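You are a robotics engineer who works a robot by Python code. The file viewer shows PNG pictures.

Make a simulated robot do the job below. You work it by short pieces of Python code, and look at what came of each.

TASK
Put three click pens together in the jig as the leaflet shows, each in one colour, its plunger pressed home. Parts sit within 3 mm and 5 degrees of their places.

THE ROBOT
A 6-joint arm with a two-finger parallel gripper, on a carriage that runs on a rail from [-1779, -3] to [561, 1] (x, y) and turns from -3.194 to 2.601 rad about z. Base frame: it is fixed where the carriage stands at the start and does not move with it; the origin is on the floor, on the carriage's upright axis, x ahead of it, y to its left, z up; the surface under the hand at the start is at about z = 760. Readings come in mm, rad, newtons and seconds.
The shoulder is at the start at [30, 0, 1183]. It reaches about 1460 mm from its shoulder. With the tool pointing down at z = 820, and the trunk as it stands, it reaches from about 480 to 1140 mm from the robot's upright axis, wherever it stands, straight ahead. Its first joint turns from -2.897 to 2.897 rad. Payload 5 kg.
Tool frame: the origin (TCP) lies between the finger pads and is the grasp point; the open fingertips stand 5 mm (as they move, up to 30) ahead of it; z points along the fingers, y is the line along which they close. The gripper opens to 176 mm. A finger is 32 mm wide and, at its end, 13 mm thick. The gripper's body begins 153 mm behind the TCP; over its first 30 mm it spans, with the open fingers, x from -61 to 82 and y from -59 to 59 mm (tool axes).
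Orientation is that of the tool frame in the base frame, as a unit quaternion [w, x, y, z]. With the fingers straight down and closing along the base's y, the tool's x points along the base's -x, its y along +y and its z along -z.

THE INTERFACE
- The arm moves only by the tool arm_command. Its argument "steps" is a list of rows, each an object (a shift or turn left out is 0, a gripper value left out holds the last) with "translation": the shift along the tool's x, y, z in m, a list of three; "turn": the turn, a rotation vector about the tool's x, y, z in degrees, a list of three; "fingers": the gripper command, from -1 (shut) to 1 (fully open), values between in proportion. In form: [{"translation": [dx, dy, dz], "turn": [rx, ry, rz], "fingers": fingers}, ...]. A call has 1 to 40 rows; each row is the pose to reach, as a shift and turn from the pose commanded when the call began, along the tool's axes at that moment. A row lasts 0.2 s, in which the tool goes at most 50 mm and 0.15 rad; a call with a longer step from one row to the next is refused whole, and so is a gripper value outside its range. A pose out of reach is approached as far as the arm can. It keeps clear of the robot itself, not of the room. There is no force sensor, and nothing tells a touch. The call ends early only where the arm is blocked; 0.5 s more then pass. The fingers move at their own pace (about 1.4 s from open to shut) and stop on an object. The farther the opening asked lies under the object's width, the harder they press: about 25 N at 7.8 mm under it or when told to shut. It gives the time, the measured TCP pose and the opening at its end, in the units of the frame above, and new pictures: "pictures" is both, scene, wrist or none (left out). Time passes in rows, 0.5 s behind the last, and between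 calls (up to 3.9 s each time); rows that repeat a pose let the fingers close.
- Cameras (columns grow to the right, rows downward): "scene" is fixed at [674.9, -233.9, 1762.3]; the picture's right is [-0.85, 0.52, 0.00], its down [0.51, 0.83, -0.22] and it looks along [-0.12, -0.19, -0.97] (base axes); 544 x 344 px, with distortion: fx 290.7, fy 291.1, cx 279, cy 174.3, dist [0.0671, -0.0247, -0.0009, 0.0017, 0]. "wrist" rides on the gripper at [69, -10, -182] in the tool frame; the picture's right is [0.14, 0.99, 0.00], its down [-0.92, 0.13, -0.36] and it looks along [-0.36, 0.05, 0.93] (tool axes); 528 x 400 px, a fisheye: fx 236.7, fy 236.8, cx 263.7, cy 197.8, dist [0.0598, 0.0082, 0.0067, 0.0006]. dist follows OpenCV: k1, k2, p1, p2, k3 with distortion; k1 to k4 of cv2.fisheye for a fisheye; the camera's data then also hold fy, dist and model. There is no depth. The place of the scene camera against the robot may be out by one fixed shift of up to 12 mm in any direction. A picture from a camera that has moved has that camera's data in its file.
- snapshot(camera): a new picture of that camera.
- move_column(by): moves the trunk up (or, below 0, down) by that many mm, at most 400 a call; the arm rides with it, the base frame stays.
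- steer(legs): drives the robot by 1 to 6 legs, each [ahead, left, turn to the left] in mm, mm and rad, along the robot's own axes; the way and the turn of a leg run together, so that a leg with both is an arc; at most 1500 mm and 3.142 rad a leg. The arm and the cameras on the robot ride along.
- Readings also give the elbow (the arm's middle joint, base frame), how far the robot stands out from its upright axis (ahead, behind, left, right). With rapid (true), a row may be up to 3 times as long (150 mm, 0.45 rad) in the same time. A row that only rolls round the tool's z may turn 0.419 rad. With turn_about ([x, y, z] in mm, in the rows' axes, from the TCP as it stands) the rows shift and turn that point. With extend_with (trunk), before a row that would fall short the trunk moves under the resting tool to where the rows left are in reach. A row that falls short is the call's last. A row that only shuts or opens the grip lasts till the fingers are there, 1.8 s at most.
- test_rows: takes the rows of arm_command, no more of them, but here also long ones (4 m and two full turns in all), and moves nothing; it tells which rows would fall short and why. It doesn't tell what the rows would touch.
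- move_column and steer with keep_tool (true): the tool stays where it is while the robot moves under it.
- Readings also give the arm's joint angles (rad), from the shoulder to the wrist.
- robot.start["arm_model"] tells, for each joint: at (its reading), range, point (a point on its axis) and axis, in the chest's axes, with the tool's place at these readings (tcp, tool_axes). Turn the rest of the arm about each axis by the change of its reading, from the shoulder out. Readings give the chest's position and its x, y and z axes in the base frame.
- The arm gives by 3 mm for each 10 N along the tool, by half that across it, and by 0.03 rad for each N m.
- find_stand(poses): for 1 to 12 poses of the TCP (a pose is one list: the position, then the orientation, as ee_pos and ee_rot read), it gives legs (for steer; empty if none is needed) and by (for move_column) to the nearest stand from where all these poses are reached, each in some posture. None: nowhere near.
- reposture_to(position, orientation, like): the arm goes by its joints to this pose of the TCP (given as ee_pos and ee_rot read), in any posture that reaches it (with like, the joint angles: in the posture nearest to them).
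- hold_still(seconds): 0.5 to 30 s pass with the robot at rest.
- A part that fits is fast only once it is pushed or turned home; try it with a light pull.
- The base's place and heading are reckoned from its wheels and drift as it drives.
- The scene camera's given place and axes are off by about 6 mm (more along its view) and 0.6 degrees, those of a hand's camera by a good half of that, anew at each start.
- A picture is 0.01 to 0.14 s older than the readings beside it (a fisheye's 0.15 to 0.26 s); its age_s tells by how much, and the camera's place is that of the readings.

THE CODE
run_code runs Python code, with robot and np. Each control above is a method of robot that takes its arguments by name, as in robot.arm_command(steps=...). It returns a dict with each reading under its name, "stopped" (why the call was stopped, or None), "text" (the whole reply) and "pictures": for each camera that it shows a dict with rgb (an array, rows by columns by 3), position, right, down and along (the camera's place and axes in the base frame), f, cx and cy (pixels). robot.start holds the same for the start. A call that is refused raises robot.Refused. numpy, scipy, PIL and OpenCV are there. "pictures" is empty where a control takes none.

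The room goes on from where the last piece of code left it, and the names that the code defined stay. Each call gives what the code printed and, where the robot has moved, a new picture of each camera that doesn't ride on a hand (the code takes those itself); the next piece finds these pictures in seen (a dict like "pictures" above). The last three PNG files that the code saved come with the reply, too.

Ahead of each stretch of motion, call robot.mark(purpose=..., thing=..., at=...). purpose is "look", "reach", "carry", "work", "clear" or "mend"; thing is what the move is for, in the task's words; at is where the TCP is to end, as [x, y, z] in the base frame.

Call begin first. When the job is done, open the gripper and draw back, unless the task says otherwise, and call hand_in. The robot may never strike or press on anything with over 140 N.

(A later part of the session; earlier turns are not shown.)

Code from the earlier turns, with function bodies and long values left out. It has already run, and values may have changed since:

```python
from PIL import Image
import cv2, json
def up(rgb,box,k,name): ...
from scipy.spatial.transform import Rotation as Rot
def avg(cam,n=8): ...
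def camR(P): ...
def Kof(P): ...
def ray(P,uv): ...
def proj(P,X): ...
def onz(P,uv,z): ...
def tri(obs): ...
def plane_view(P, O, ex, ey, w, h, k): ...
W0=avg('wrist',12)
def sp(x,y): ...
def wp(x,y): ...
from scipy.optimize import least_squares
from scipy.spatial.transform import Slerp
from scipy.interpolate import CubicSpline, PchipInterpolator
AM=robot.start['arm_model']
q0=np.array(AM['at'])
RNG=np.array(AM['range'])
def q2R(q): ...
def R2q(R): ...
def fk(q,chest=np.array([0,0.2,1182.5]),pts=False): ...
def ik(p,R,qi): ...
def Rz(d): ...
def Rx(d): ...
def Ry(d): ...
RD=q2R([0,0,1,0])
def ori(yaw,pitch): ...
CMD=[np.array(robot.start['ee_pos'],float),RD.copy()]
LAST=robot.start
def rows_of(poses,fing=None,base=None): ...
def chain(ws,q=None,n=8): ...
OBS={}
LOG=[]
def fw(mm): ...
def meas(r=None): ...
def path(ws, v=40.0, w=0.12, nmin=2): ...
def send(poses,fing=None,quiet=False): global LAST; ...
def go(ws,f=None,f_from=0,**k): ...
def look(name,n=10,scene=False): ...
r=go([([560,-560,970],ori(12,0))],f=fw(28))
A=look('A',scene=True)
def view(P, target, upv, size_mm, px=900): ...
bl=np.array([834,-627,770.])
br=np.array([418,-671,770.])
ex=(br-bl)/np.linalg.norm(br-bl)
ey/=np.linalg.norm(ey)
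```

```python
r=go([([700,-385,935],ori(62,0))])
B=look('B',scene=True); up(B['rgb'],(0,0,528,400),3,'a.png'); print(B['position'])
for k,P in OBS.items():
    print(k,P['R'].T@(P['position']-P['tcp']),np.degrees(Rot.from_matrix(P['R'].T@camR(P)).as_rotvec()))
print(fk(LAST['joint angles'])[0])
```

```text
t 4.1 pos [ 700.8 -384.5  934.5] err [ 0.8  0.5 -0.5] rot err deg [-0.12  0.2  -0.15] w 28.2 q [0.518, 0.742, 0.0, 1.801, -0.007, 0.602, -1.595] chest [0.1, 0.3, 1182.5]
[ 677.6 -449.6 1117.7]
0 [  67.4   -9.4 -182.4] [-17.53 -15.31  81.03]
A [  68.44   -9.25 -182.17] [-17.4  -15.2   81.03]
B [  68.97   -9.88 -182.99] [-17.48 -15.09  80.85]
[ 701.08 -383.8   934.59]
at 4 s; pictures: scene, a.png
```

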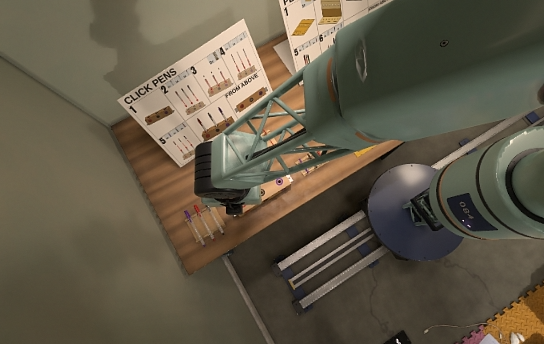

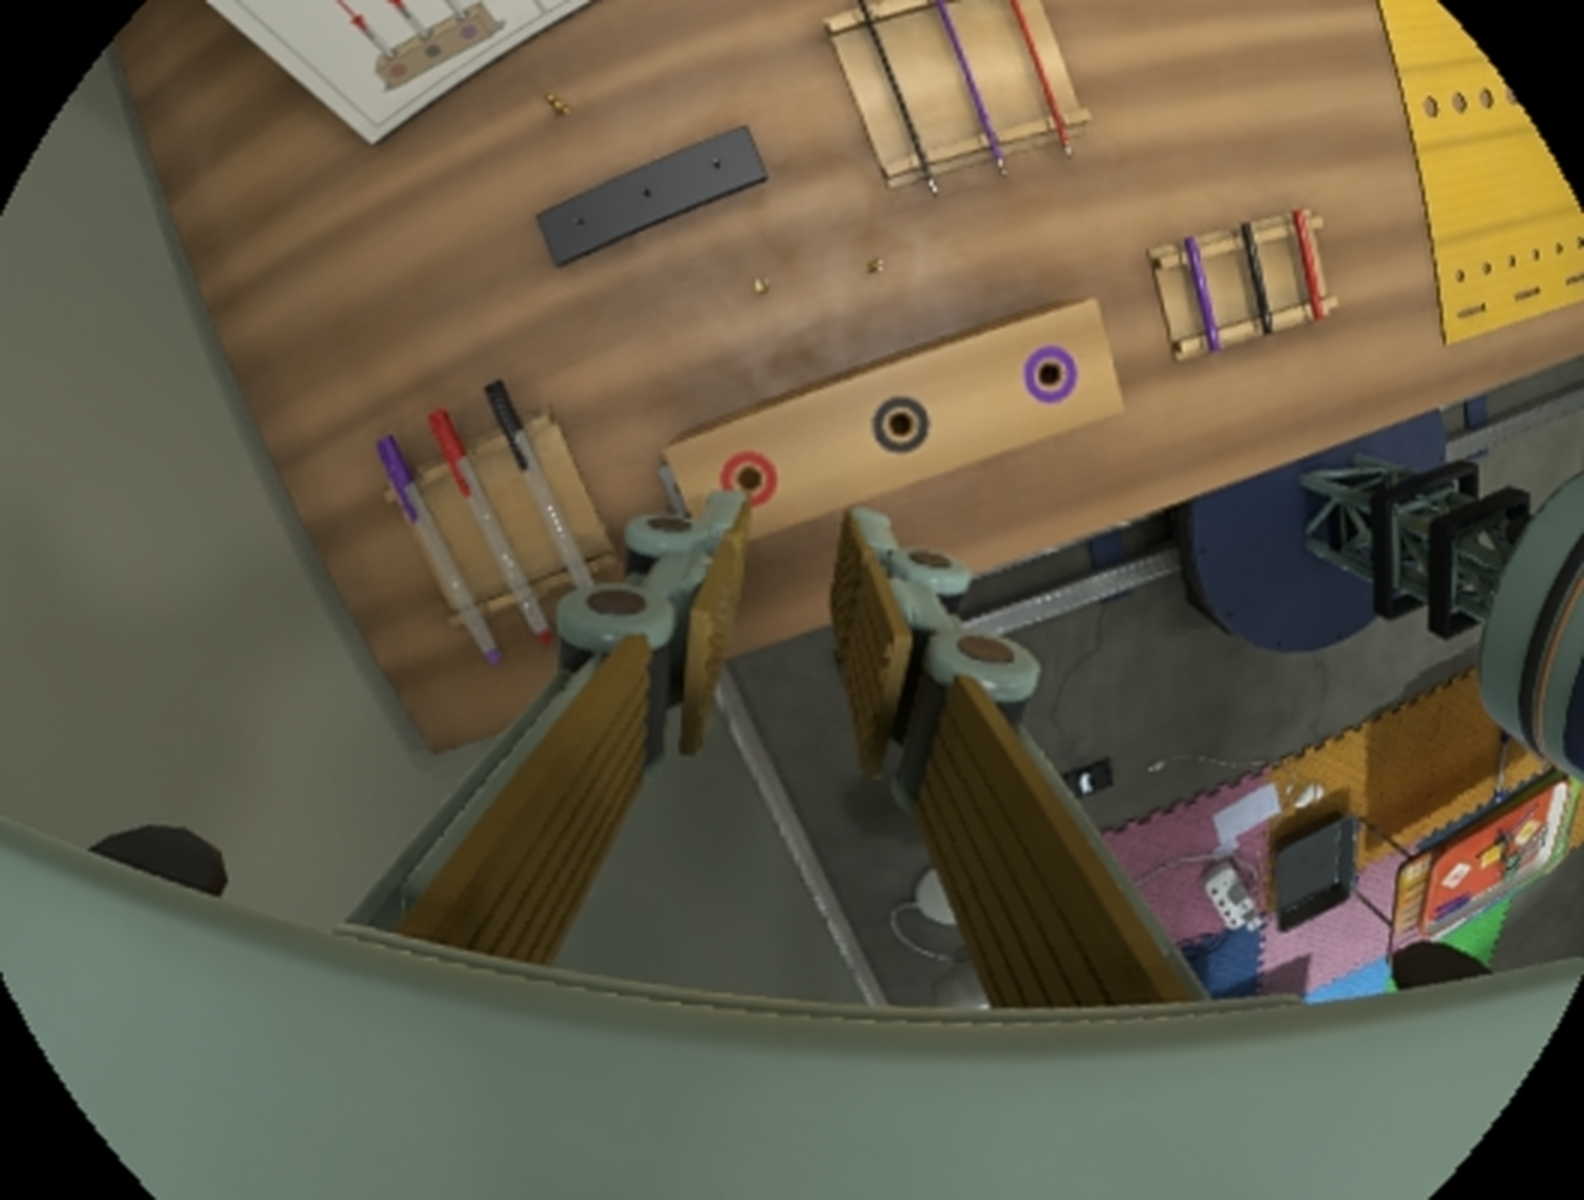

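```python
OBS['0']['cmd']=(np.array(robot.start['ee_pos']),RD); OBS['0']['q']=robot.start['joint angles']
for k,P in OBS.items():
    p,R=P['cmd']; print(k,'cmd',R.T@(P['position']-p),np.degrees(Rot.from_matrix(R.T@camR(P)).as_rotvec()))
    p,R=fk(P['q']); print(k,'fk ',R.T@(P['position']-p),np.degrees(Rot.from_matrix(R.T@camR(P)).as_rotvec()))
s=robot.snapshot(camera='wrist'); print(s.keys(), s['pictures']['wrist']['position'], s['pictures']['wrist']['along'].tolist())
def w3(x,y): return ((x+.5)/3-.5,(y+.5)/3-.5)
print('purple',tri([(W0,wp(746,563)),(A,w3(1073,611)),(B,w3(1050,374))]))
print('black',tri([(W0,wp(726,606)),(B,w3(901,424))]))
print('red',tri([(W0,wp(707,644)),(B,w3(749,478))]))
print('plate pins',tri([(A,w3(764,673)),(B,w3(716,163))]))
print('red refill tip',tri([(A,w3(943,440)),(B,w3(1068,152))]))
print('purple barrel tip',tri([(A,w3(912,965)),(B,w3(495,662))]))
print('purple barrel top',tri([(A,w3(743,930)),(B,w3(385,439))]))
print('yellow corner',tri([(A,w3(1310,187)),(B,w3(1445,345)),(W0,wp(854,321))]))
Image.fromarray(view(B,[850,-420,775],[0,-1,0],(160,160),1100)).save('a.png')
Image.fromarray(view(B,[690,-520,770],[0,-1,0],(200,200),1200)).save('b.png')
Image.fromarray(view(B,[642,-399,815],[0,-1,0],(220,80),1500)).save('c.png')
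```

```text
0 cmd [  67.4   -9.4 -182.4] [-17.53 -15.31  81.03]
0 fk  [  67.22   -9.89 -182.81] [-17.52 -15.34  81.02]
A cmd [  68.79   -8.59 -180.3 ] [-17.1  -14.93  80.89]
A fk  [  68.58   -8.68 -183.76] [-17.42 -15.16  81.01]
B cmd [  67.55  -10.55 -182.7 ] [-17.42 -14.88  81.04]
B fk  [  69.84   -9.44 -182.87] [-17.41 -15.21  81.01]
dict_keys(['stopped', 'text', 'taken', 'pictures']) [ 677.6 -449.6 1117.7] [0.1198, 0.3381, -0.9334]
purple (array([ 574.3 , -395.82,  813.2 ]), [array([-0.05, -0.34]), array([-1.26,  0.87]), array([1.54, 0.69])])
black (array([ 645.42, -395.95,  813.63]), [array([-0.46,  0.08]), array([0.65, 0.61])])
red (array([ 715.02, -396.33,  815.45]), [array([-0.34,  0.09]), array([0.54, 0.46])])
plate pins (array([ 680.99, -534.03,  777.89]), [array([-0.84,  0.33]), array([1. , 0.6])])
red refill tip (array([ 519.53, -490.02,  772.82]), [array([-1.39,  0.31]), array([1.3 , 0.95])])
purple barrel tip (array([ 888.59, -342.85,  778.11]), [array([-1.52,  0.6 ]), array([2.08, 0.91])])
purple barrel top (array([ 886.55, -479.27,  782.61]), [array([-0.63,  0.38]), array([0.99, 0.33])])
yellow corner (array([ 288.29, -335.84,  764.63]), [array([-0.85,  0.56]), array([1.37, 0.84]), array([-0.64, -0.19])])
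at 4 s; pictures: a.png, b.png, c.png
```

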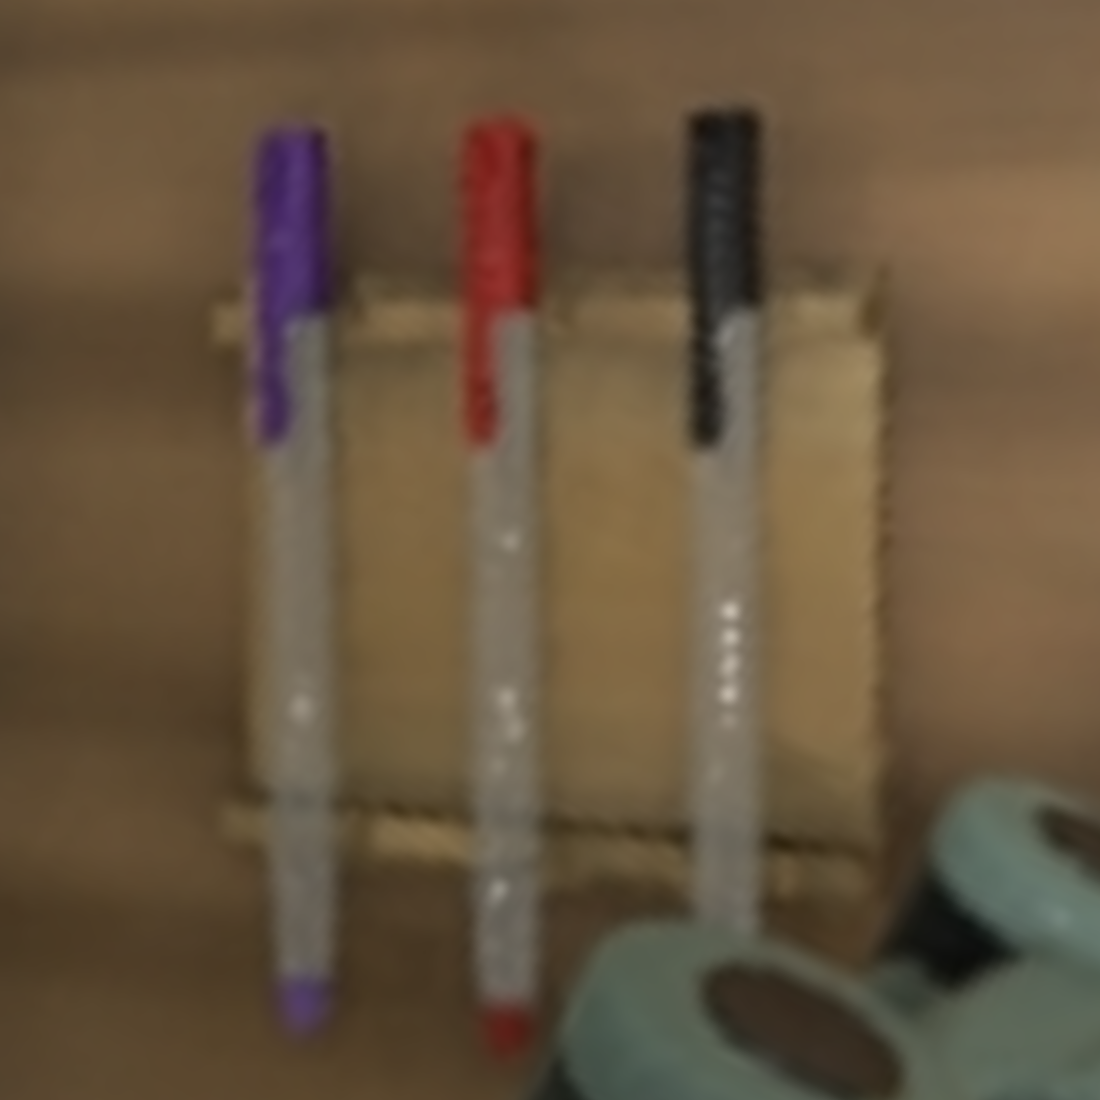

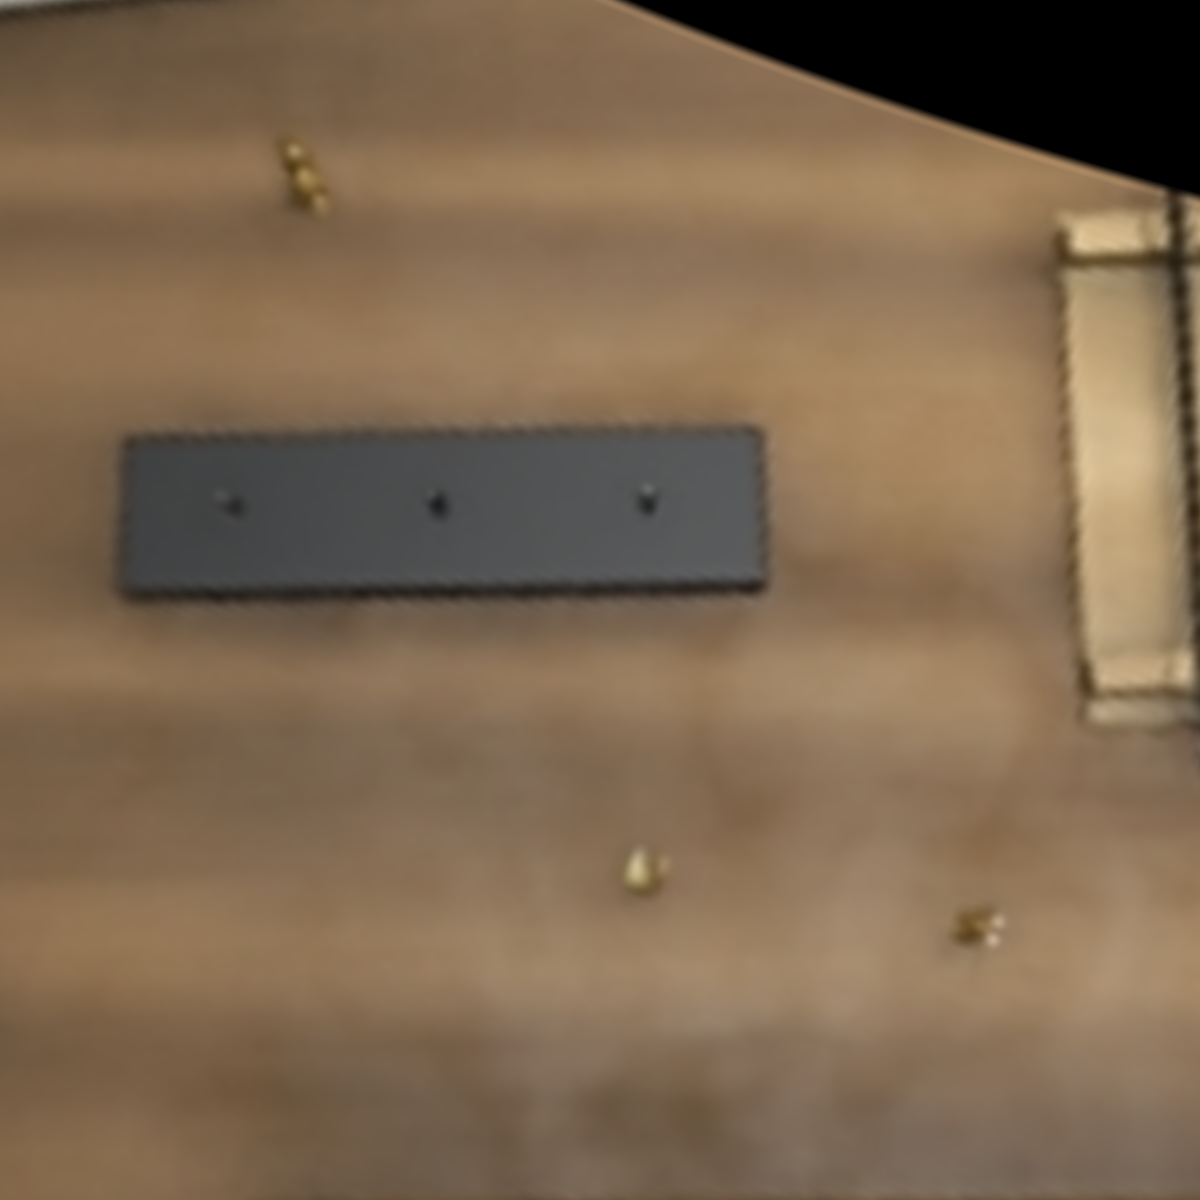

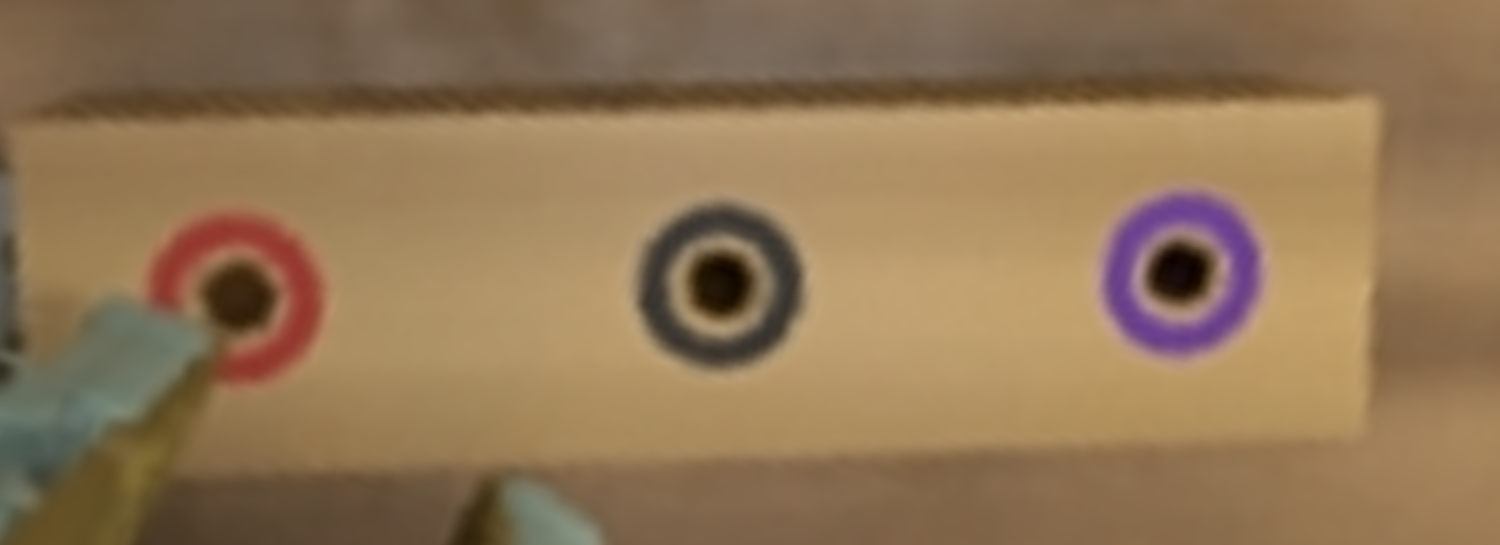

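```python
r=go([([852,-426,865],ori(90,0))],f=fw(22))
C=look('C',scene=True); up(C['rgb'],(0,0,528,400),3,'a.png'); print(C['position'])
up(C['rgb'],(200,110,340,290),8,'b.png')
up(B['rgb'],(200,140,340,290),8,'c.png')
```

```text
t 5.6 pos [ 851.2 -426.2  865.3] err [-0.8 -0.2  0.3] rot err deg [ 0.08  0.57 -0.16] w 22.1 q [0.476, 0.99, 0.0, 1.375, -0.003, 0.787, -2.044] chest [-0.2, 0.4, 1182.5]
[ 862.7 -494.  1046.9]
at 6 s; pictures: scene, a.png, b.png, c.png
```

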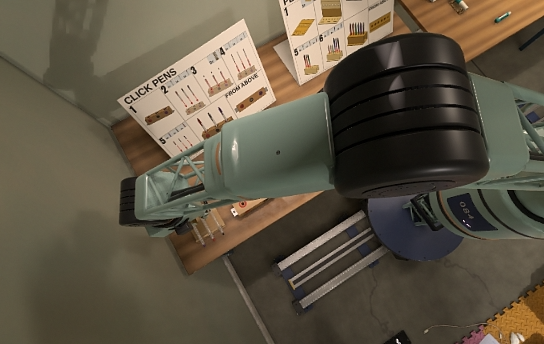

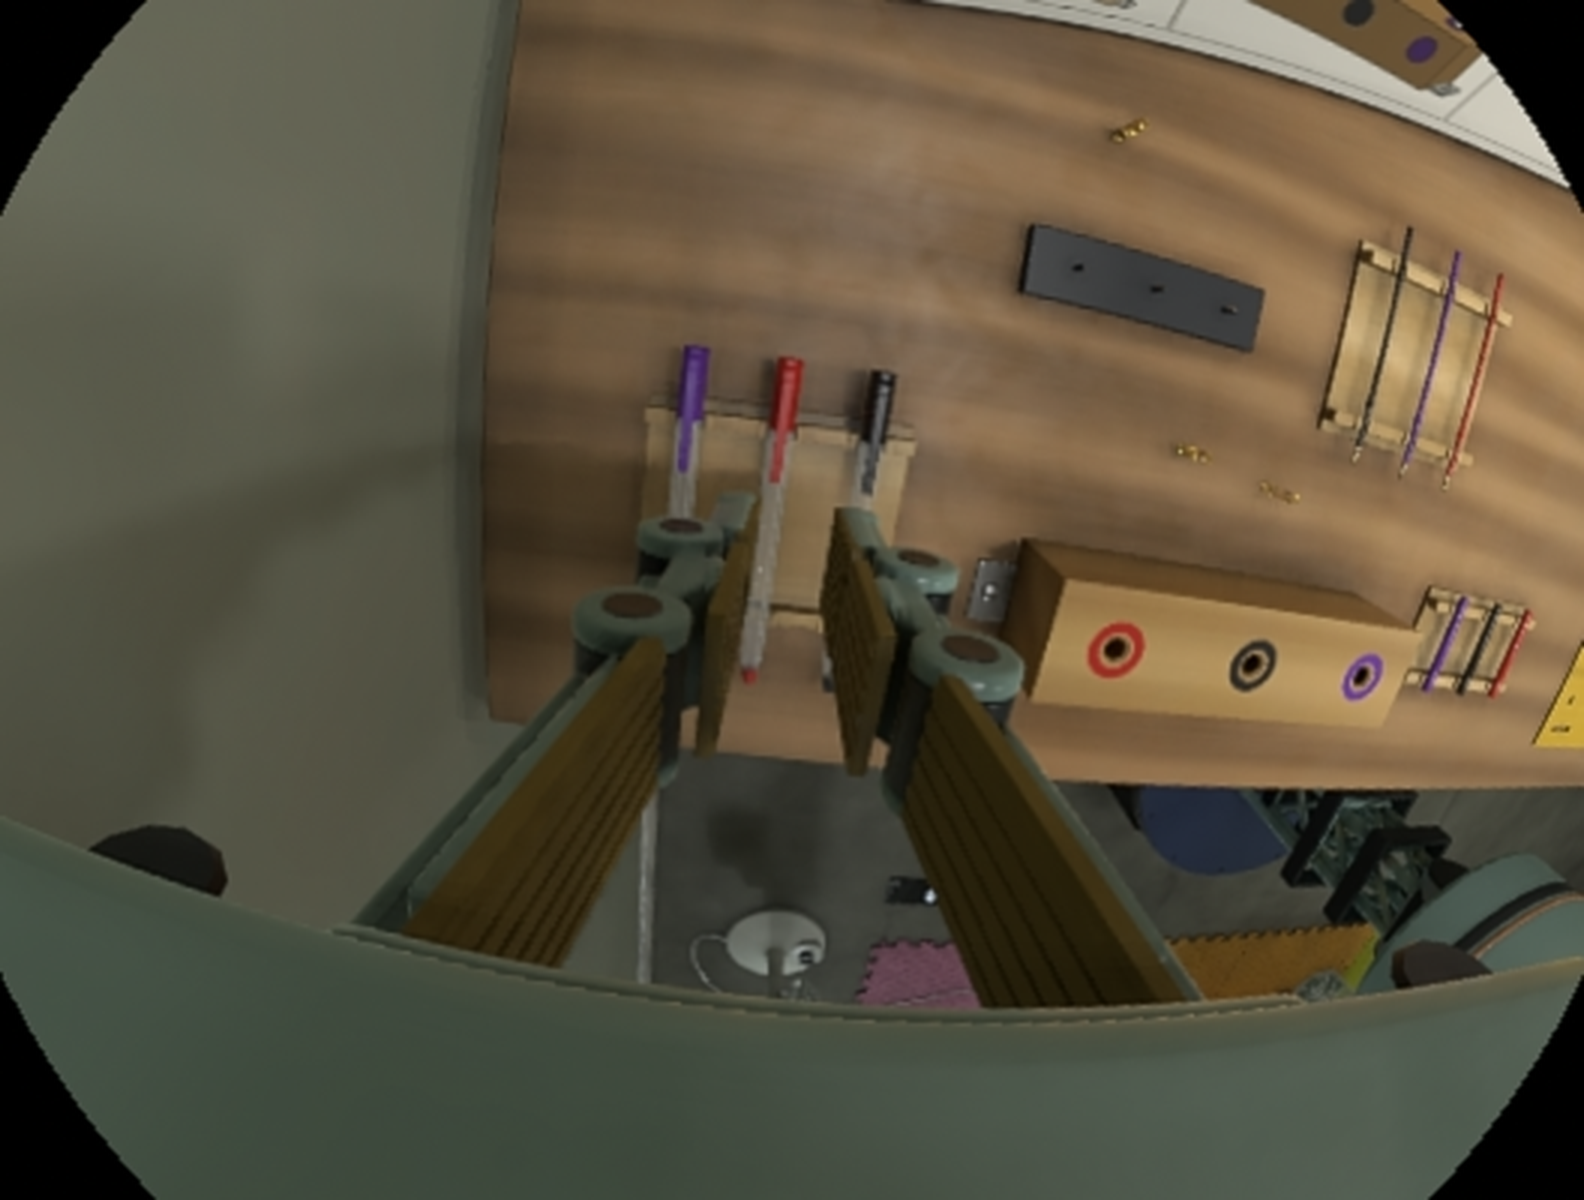

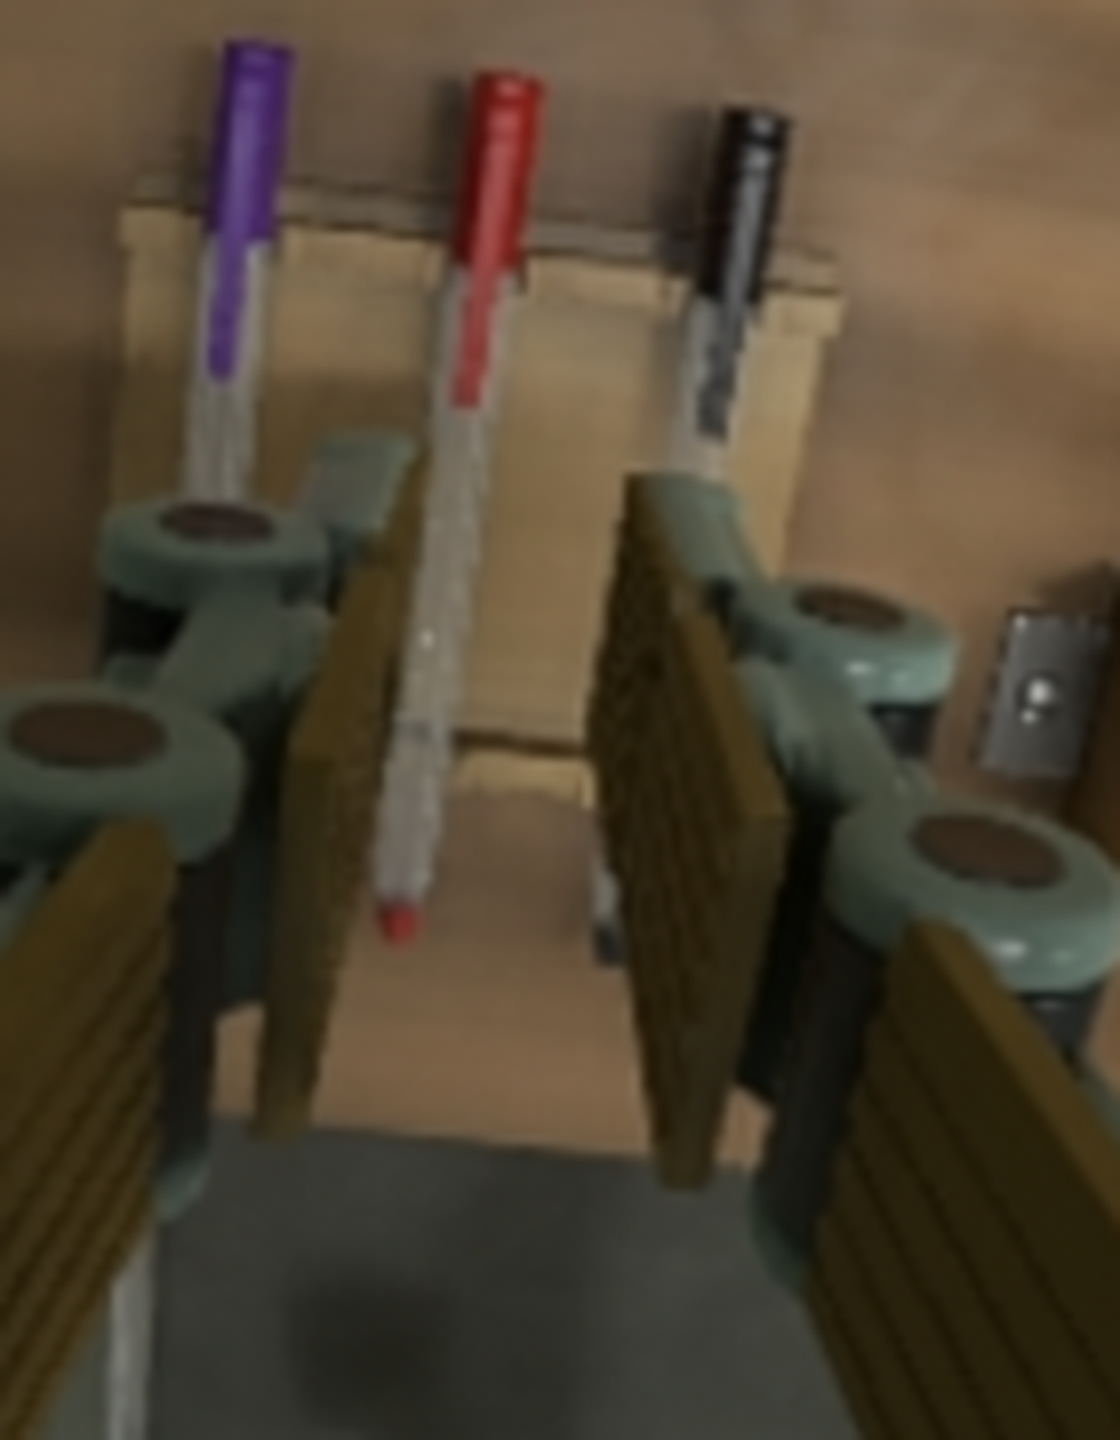

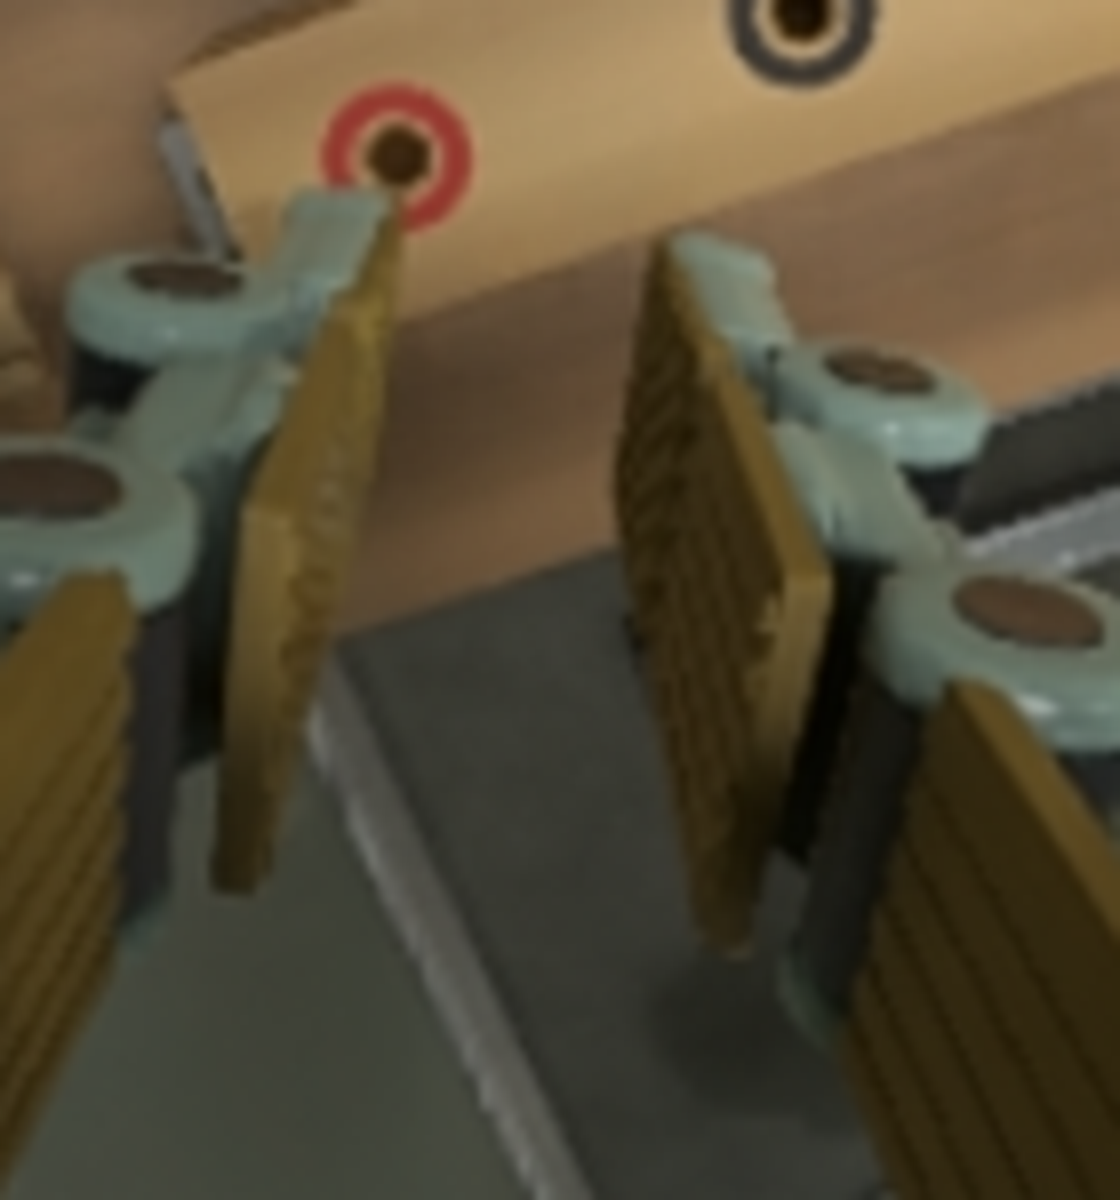

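```python
from scipy.ndimage import gaussian_filter
import copy
def gmask(P):
    m=np.ones((400,528),np.uint8); yy,xx=np.mgrid[:400,:528]
    m[np.hypot(xx-263.7,yy-197.8)>283]=0
    cv2.fillPoly(m,[np.array([[0,268],[50,270],[80,285],[112,305],[260,330],[400,330],[465,310],[527,315],[527,399],[0,399]])],0)
    w=P['w']; d=(w-22)*0.58
    if w<60:
        cv2.fillPoly(m,[np.array([[238-d,161],[254-d,162],[241-d,256],[226-d,262],[187,330],[108,310],[189-d,220],[189-d,196],[210-d,190],[210-d,172]],np.int32)],0)
        cv2.fillPoly(m,[np.array([[277+d,166],[295+d,168],[322+d,184],[322+d,205],[343+d,215],[343+d,245],[405,335],[322,337],[292+d,264],[279+d,261],[271+d,200]],np.int32)],0)
    else:
        cv2.fillPoly(m,[np.array([[163,158],[163,205],[100,258],[105,315],[35,300],[36,192],[95,168]],np.int32)],0)
        cv2.fillPoly(m,[np.array([[368,187],[430,210],[476,250],[465,335],[400,335],[408,292],[355,225]],np.int32)],0)
    return m
CAM={}   # adjusted cameras
def cam(k): 
    return CAM.get(k,OBS[k])
def withpose(P,pos,R):
    Q=dict(P); Q['position']=np.array(pos); Q['right'],Q['down'],Q['along']=R[:,0],R[:,1],R[:,2]; return Q
def basis(n):
    n=np.array(n,float); n/=np.linalg.norm(n); ex=np.array([1.,0,0]) if abs(n[0])<.9 else np.array([0,1.,0]); ex=ex-n*(ex@n); ex/=np.linalg.norm(ex); return ex,np.cross(n,ex)
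KK=3.
def patch(P,X,n,h,img=None):
    ex,ey=basis(n); g=np.arange(-int(h*KK),int(h*KK)+1)/KK; u,v=np.meshgrid(g,g)
    p=proj(P,X+u.reshape(-1,1)*ex+v.reshape(-1,1)*ey).astype(np.float32).reshape(u.shape+(2,))
    im=cv2.remap((P['rgb'] if img is None else img).astype(np.float32),p[...,0],p[...,1],cv2.INTER_CUBIC)
    if 'mask' not in P: P['mask']=gmask(P)
    m=cv2.remap(P['mask'].astype(np.float32),p[...,0],p[...,1],cv2.INTER_LINEAR)>.99
    return im,m
def mmpp(P,X,n):
    ex,ey=basis(n); p=proj(P,[X,X+ex,X+ey]); J=np.array([p[1]-p[0],p[2]-p[0]]); return 1/np.linalg.svd(J)[1]
def ringfit(P,X,ro=12.4,ri=8.0,free=False,rmin=6.3):
    n=[0,0,1]; h=17; im,m=patch(P,X,n,h); g=np.arange(-int(h*KK),int(h*KK)+1)/KK; u,v=np.meshgrid(g,g)
    if m.mean()<.5: return None
    from scipy.special import erf
    s0=mmpp(P,X,n).mean()*.7
    def f(x,sel):
        r=np.hypot(u-x[0],v-x[1])[sel]; a,b=(x[3],x[4]) if free else (ro,ri)
        t=.5*(erf((a-r)/x[2]/1.414)-erf((b-r)/x[2]/1.414)); hh=.5*(1+erf((5.2-r)/x[2]/1.414))
        M=np.c_[t,hh,np.ones_like(t),u[sel],v[sel]]; y=im[sel]; c=np.linalg.lstsq(M,y,rcond=None)[0]; return (M@c-y).ravel()
    x=np.array([0,0,s0]+([ro,ri] if free else []))
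    for it in range(3):
        rr=np.hypot(u-x[0],v-x[1]); sel=m&(rr<16)&(rr>(0 if it==0 else rmin)); sel[1::2]=False; sel[:,1::2]=False
        if 'excl' in P: 
            ex=patch(dict(P,mask=P['excl']),X,n,h)[1]; sel&=ex
        if sel.sum()<400: return None
        r=least_squares(f,x,args=(sel,),loss='soft_l1',f_scale=8); x=r.x
    return proj(P,X+np.array([x[0],x[1],0]))[0],x,np.sqrt(np.mean(r.fun**2))
LM={'red':np.array([715.,-396.3,814]),'black':np.array([645.,-396,814]),'purple':np.array([574.5,-395.8,814])}
MEAS={}
for k in OBS:
    for c in ('red','black','purple'):
        o=ringfit(cam(k),LM[c],free=True)
        if o is not None: print(k,c,o[0],o[1],round(o[2],1))
vis=C['rgb'].copy(); vis[gmask(C)==0]//=3; vis2=W0['rgb'].copy(); vis2[gmask(W0)==0]//=3
Image.fromarray(np.hstack([vis,vis2])).save('a.png')
T=[plane_view(cam(k),[950,-700,762],[-1,0,0],[0,1,0],900,420,1.5) for k in OBS]
Image.fromarray(np.vstack(T[:2])).save('b.png');Image.fromarray(np.vstack(T[2:])).save('c.png')
```

```text
0 red [353.25 321.65] [ 0.96  1.77  1.89 11.98  7.12] 8.4
0 black [362.81 302.97] [ 0.52  1.41  1.99  6.72 12.03] 9.2
0 purple [373.02 281.74] [ 1.61  1.27  1.71 12.36  5.8 ] 7.2
A purple [357.6  203.56] [-2.27  1.5   1.94  9.97  9.97] 6.2
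B red [249.06 159.48] [ 1.21 -0.12  0.93 12.11  7.76] 5.0
B black [299.83 141.22] [ 1.31 -0.85  0.91 12.06  7.75] 5.1
B purple [349.71 124.47] [ 1.88 -1.46  1.16 12.13  7.63] 6.5
C red [371.66 216.43] [ 4.37 -0.72  2.68 14.52 14.53] 6.5
C black [411.83 238.12] [  3.34  22.91 -36.22  52.29  52.35] 25.7
C purple [524.67 269.06] [-273.54   76.18  -56.66  -16.3   541.85] 26.0
at 6 s; pictures: a.png, b.png, c.png
```

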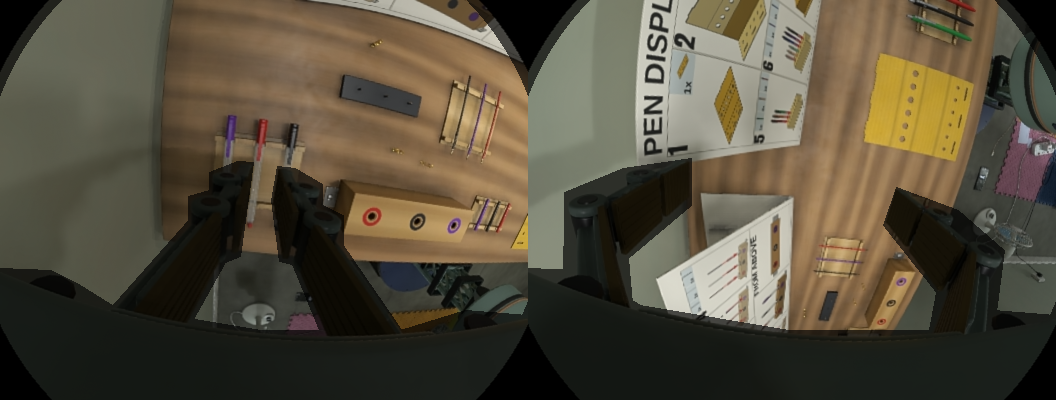

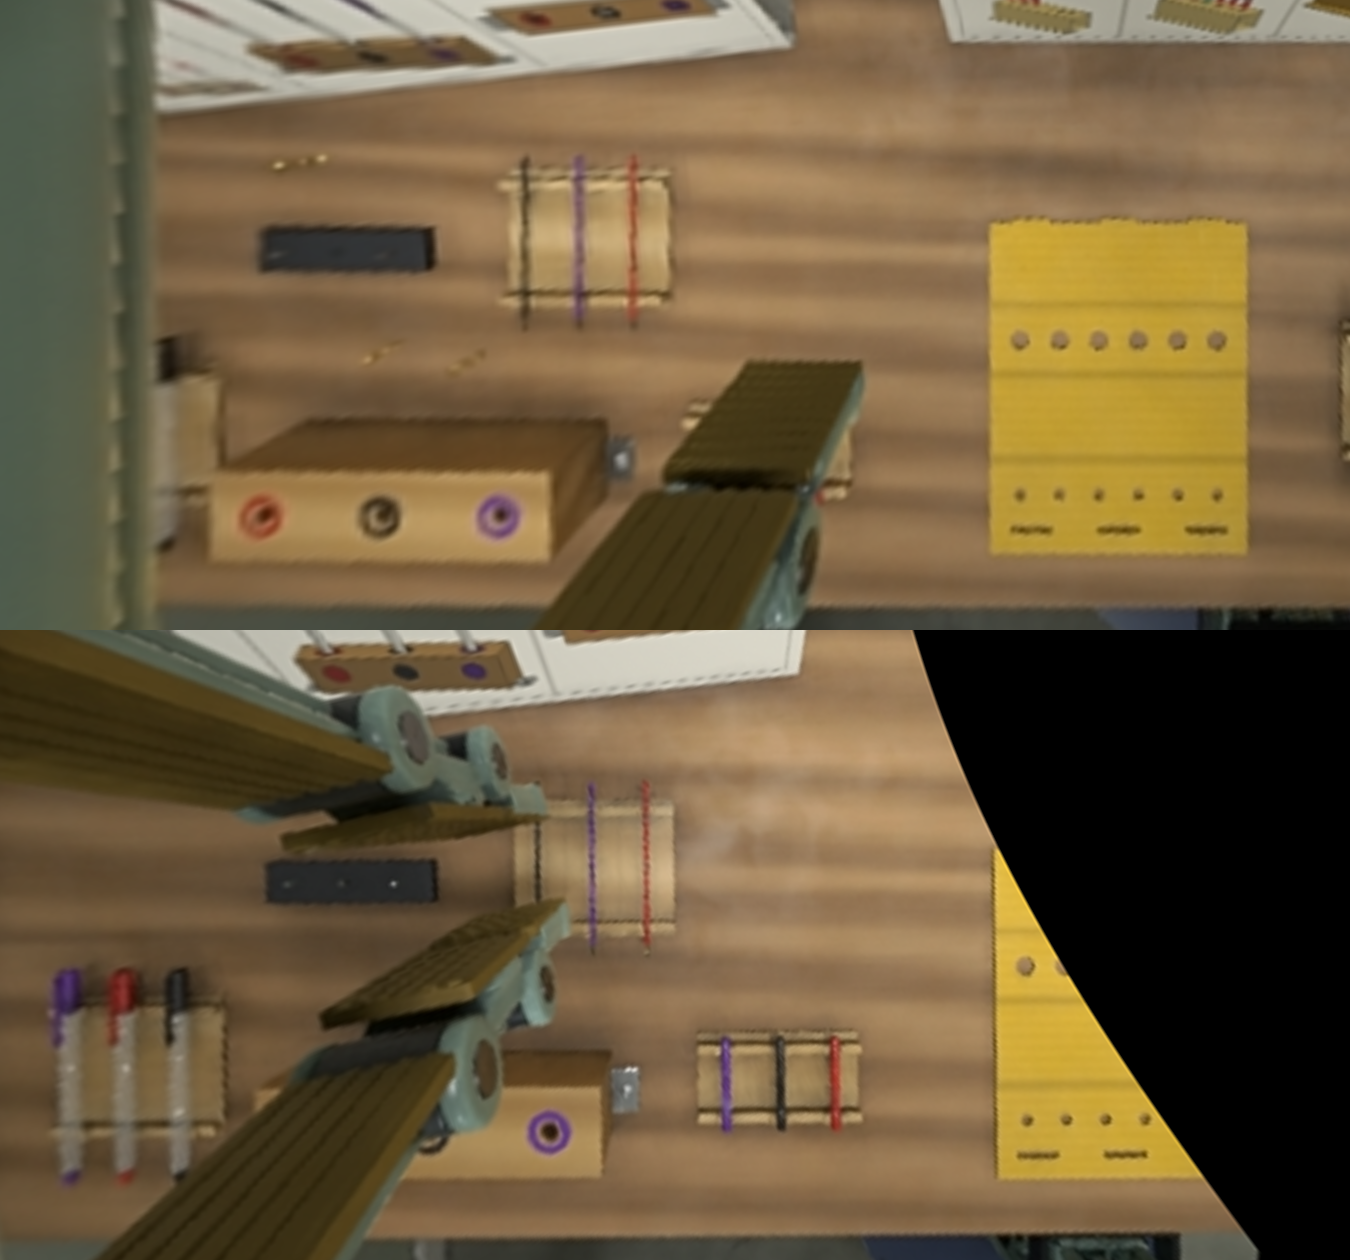

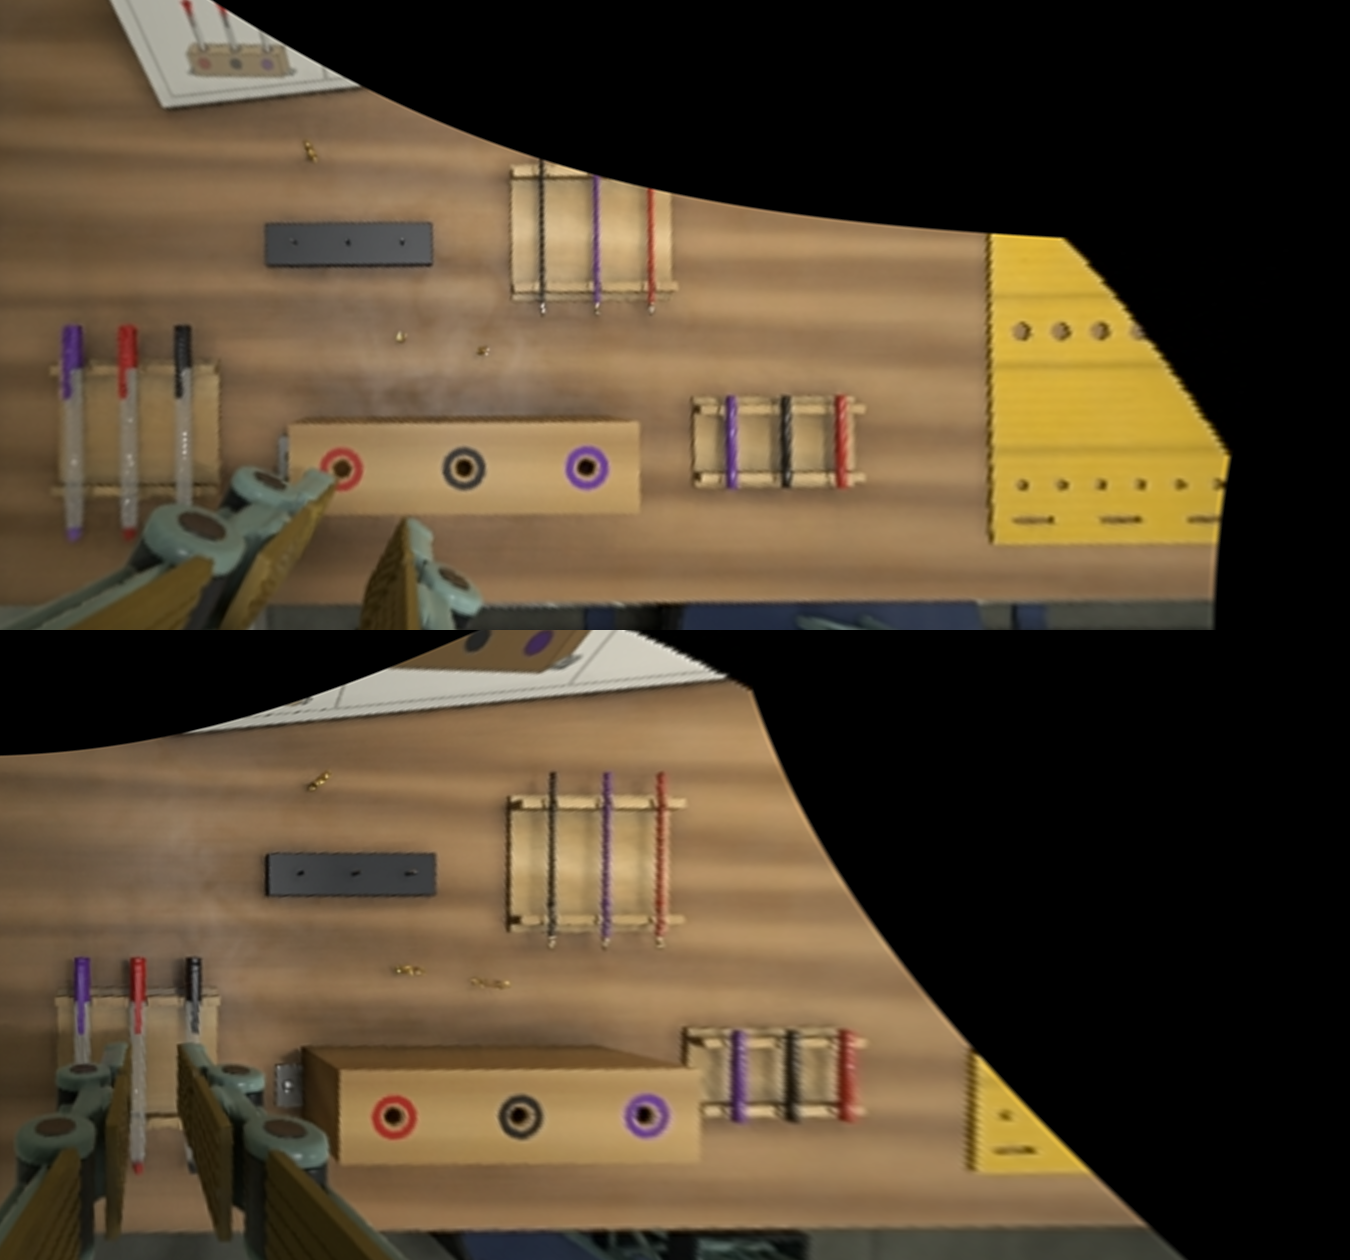

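```python
def rv(k,x,y):
    if k in ('A','C'): y-=630
    return proj(OBS[k],[950-x/1.5,-700+y/1.5,762])[0]
man={'red':{'0':(261,517),'B':(341,468),'C':(394,1117)},'black':{'0':(380,517),'B':(464,468),'C':(521,1116)},'purple':{'0':(498,516),'A':(549,1132),'B':(587,468),'C':(647,1115)},
'ys1':{'0':(1020,495),'A':(1027,1120),'B':(1023,485),'C':(1005,1115)},'ys2':{'0':(1059,495),'A':(1066,1120),'B':(1062,485)},'ys3':{'0':(1098,495),'A':(1105,1119),'B':(1102,485)},'ys4':{'0':(1138,495),'B':(1141,485)},
'yb1':{'0':(1020,340),'A':(1025,966),'B':(1022,331)},'yb2':{'0':(1059,340),'B':(1061,331)},'yb3':{'0':(1098,340),'B':(1100,331)},
'sl1':{'0':(1031,530),'A':(1038,1155),'B':(1034,520),'C':(1015,1150)},'sl2':{'0':(1118,530),'A':(1126,1155),'B':(1121,520)},
'pinA':{'A':(289,884),'B':(295,243),'C':(300,873)},'pinB':{'A':(342,884),'B':(348,243),'C':(355,873)},'pinC':{'A':(394,884),'B':(402,243),'C':(411,873)},
'Rr_top':{'0':(633,156),'A':(645,781),'C':(660,772)},'Rp_top':{'0':(579,156),'A':(591,784),'C':(607,772)},
'Rr_tip':{'0':(633,329),'A':(647,953),'B':(652,313),'C':(660,947)},'Rp_tip':{'0':(580,329),'A':(593,953),'B':(598,314),'C':(606,947)},
'Pp':{'A':(726,1084),'B':(732,442),'C':(739,1076)},'Pr':{'A':(836,1083),'B':(842,442),'C':(848,1075)},
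'Bp_top':{'A':(68,970),'B':(72,326),'C':(82,958)},'Br_top':{'A':(122,969),'B':(127,326),'C':(138,958)},'Bk_top':{'A':(177,969),'B':(182,326),'C':(194,958)},
'Br_tip':{'A':(126,1183),'B':(129,540),'C':(137,1172)},
'Ldp':{'0':(447,49),'A':(474,671),'C':(538,642)}}
MEAS={(l,k):(rv(k,*p),0.6) for l,d in man.items() for k,p in d.items()}
HE=np.zeros(6); DV={}
def camfrom(k,he,dv):
    P=OBS[k]; R=camR(P); pos=P['position']+R@he[:3]+dv[:3]
    return withpose(P,pos,Rot.from_rotvec(np.radians(dv[3:])).as_matrix()@R@Rot.from_rotvec(np.radians(he[3:])).as_matrix())
def BA(sp_=0.4,sr_=0.06,verbose=True,extra=None):
    global HE
    views=[k for k in OBS if any(m[1]==k for m in MEAS)]; lms=sorted({m[0] for m in MEAS})
    for l in lms:
        if l not in LM: LM[l]=tri([(cam(k),v[0]) for (a,k),v in MEAS.items() if a==l])[0]
    li={l:i for i,l in enumerate(lms)}
    byv={k:[(li[l],v[0],v[1]) for (l,kk),v in MEAS.items() if kk==k] for k in views}
    byv={k:(np.array([a[0] for a in v]),np.array([a[1] for a in v]),np.array([a[2] for a in v])) for k,v in byv.items()}
    x0=np.r_[HE,np.concatenate([DV.get(k,np.zeros(6)) for k in views]),np.concatenate([LM[l] for l in lms])]; nv=len(views)
    def f(x):
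        X=x[6+6*nv:].reshape(-1,3); out=[x[:3]/4,x[3:6]/.5]
        for i,k in enumerate(views):
            dv=x[6+6*i:12+6*i]; Q=camfrom(k,x[:6],dv); ii,uv,s=byv[k]
            out+=[((proj(Q,X[ii])-uv)/s[:,None]).ravel(),dv[:3]/sp_,dv[3:]/sr_]
        zs=[X[li[l],2] for l in lms if l[:2] in('ys','yb','sl')]; out.append((np.array(zs)-np.mean(zs))/.2)
        zs=[X[li[l],2] for l in ('red','black','purple')]; out.append((np.array(zs)-np.mean(zs))/.15)
        if extra: out.append(extra({l:X[li[l]] for l in lms},x[:6]))
        return np.concatenate(out)
    r=least_squares(f,x0,loss='soft_l1',f_scale=2.0,x_scale='jac'); x=r.x; HE=x[:6]
    cov=np.linalg.inv(r.jac.T@r.jac); sd=np.sqrt(np.diag(cov))
    for i,k in enumerate(views): DV[k]=x[6+6*i:12+6*i]; CAM[k]=camfrom(k,HE,DV[k])
    for l in lms: LM[l]=x[6+6*nv+3*li[l]:][:3]
    if verbose:
        print('HE',HE,'sd',sd[:6],'cost',r.cost*2,len(r.fun)-len(x))
        for k in views:
            ii,uv,s=byv[k]; e=proj(CAM[k],[LM[lms[i]] for i in ii])-uv; print(k,DV[k],'n',len(ii),'rms',np.sqrt((e**2).mean()).round(2),'worst',lms[ii[np.abs(e).max(1).argmax()]],np.abs(e).max().round(2))
    return {l:sd[6+6*nv+3*li[l]:][:3] for l in lms}
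sd=BA()
for l in LM: print(l,LM[l],sd[l])
```

```text
HE [-2.92  3.36  1.03 -0.19  0.29 -0.06] sd [1.52 2.09 3.85 0.14 0.19 0.19] cost 54.521851274869825 94
0 [-0.24 -0.09 -0.34 -0.07  0.04  0.12] n 17 rms 0.38 worst Ldp 1.75
A [ 0.27  0.12 -0.06  0.02 -0.02 -0.15] n 21 rms 0.3 worst Br_tip 0.69
B [ 0.04 -0.06  0.16 -0.02 -0.   -0.06] n 23 rms 0.19 worst pinA 0.57
C [-0.06  0.03  0.23  0.03  0.08  0.08] n 19 rms 0.33 worst sl1 1.18
red [ 719.13 -392.8   814.23] [1.15 1.16 4.3 ]
black [ 649.01 -393.19  814.22] [1.11 1.07 4.3 ]
purple [ 578.57 -393.5   814.21] [1.04 1.   4.3 ]
Bk_top [ 823.9  -477.36  779.38] [1.44 1.49 4.53]
Bp_top [ 894.11 -477.05  778.8 ] [1.67 1.65 4.72]
Br_tip [ 858.96 -340.64  776.8 ] [1.45 1.6  4.65]
Br_top [ 859.   -477.26  779.18] [1.53 1.57 4.61]
Ldp [ 625.79 -664.67  797.51] [1.71 1.77 4.36]
Pp [ 472.4  -403.04  775.69] [1.29 1.1  4.57]
Pr [ 401.33 -403.47  775.46] [1.51 1.18 4.65]
Rp_tip [ 558.42 -485.88  774.6 ] [1.2  1.16 4.41]
Rp_top [ 559.31 -597.05  775.42] [1.49 1.47 4.42]
Rr_tip [ 523.67 -486.26  774.87] [1.21 1.15 4.43]
Rr_top [ 524.47 -597.99  774.92] [1.48 1.44 4.45]
pinA [ 754.72 -531.68  773.32] [1.44 1.51 4.47]
pinB [ 720.04 -531.6   774.53] [1.41 1.45 4.43]
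pinC [ 685.33 -531.48  776.38] [1.39 1.4  4.42]
sl1 [ 265.36 -350.32  765.47] [1.28 1.36 4.57]
sl2 [ 207.19 -350.63  765.5 ] [1.41 1.54 4.57]
yb1 [ 273.69 -475.99  765.48] [1.38 1.43 4.56]
yb2 [ 247.69 -475.97  765.49] [1.5  1.56 4.57]
yb3 [ 221.81 -476.06  765.49] [1.54 1.61 4.57]
ys1 [ 272.77 -373.64  765.47] [1.28 1.34 4.56]
ys2 [ 246.66 -373.78  765.5 ] [1.33 1.45 4.57]
ys3 [ 220.67 -374.09  765.51] [1.39 1.51 4.57]
ys4 [ 194.46 -373.69  765.5 ] [1.55 1.66 4.57]
at 6 s; pictures: none, as the robot has not moved
```

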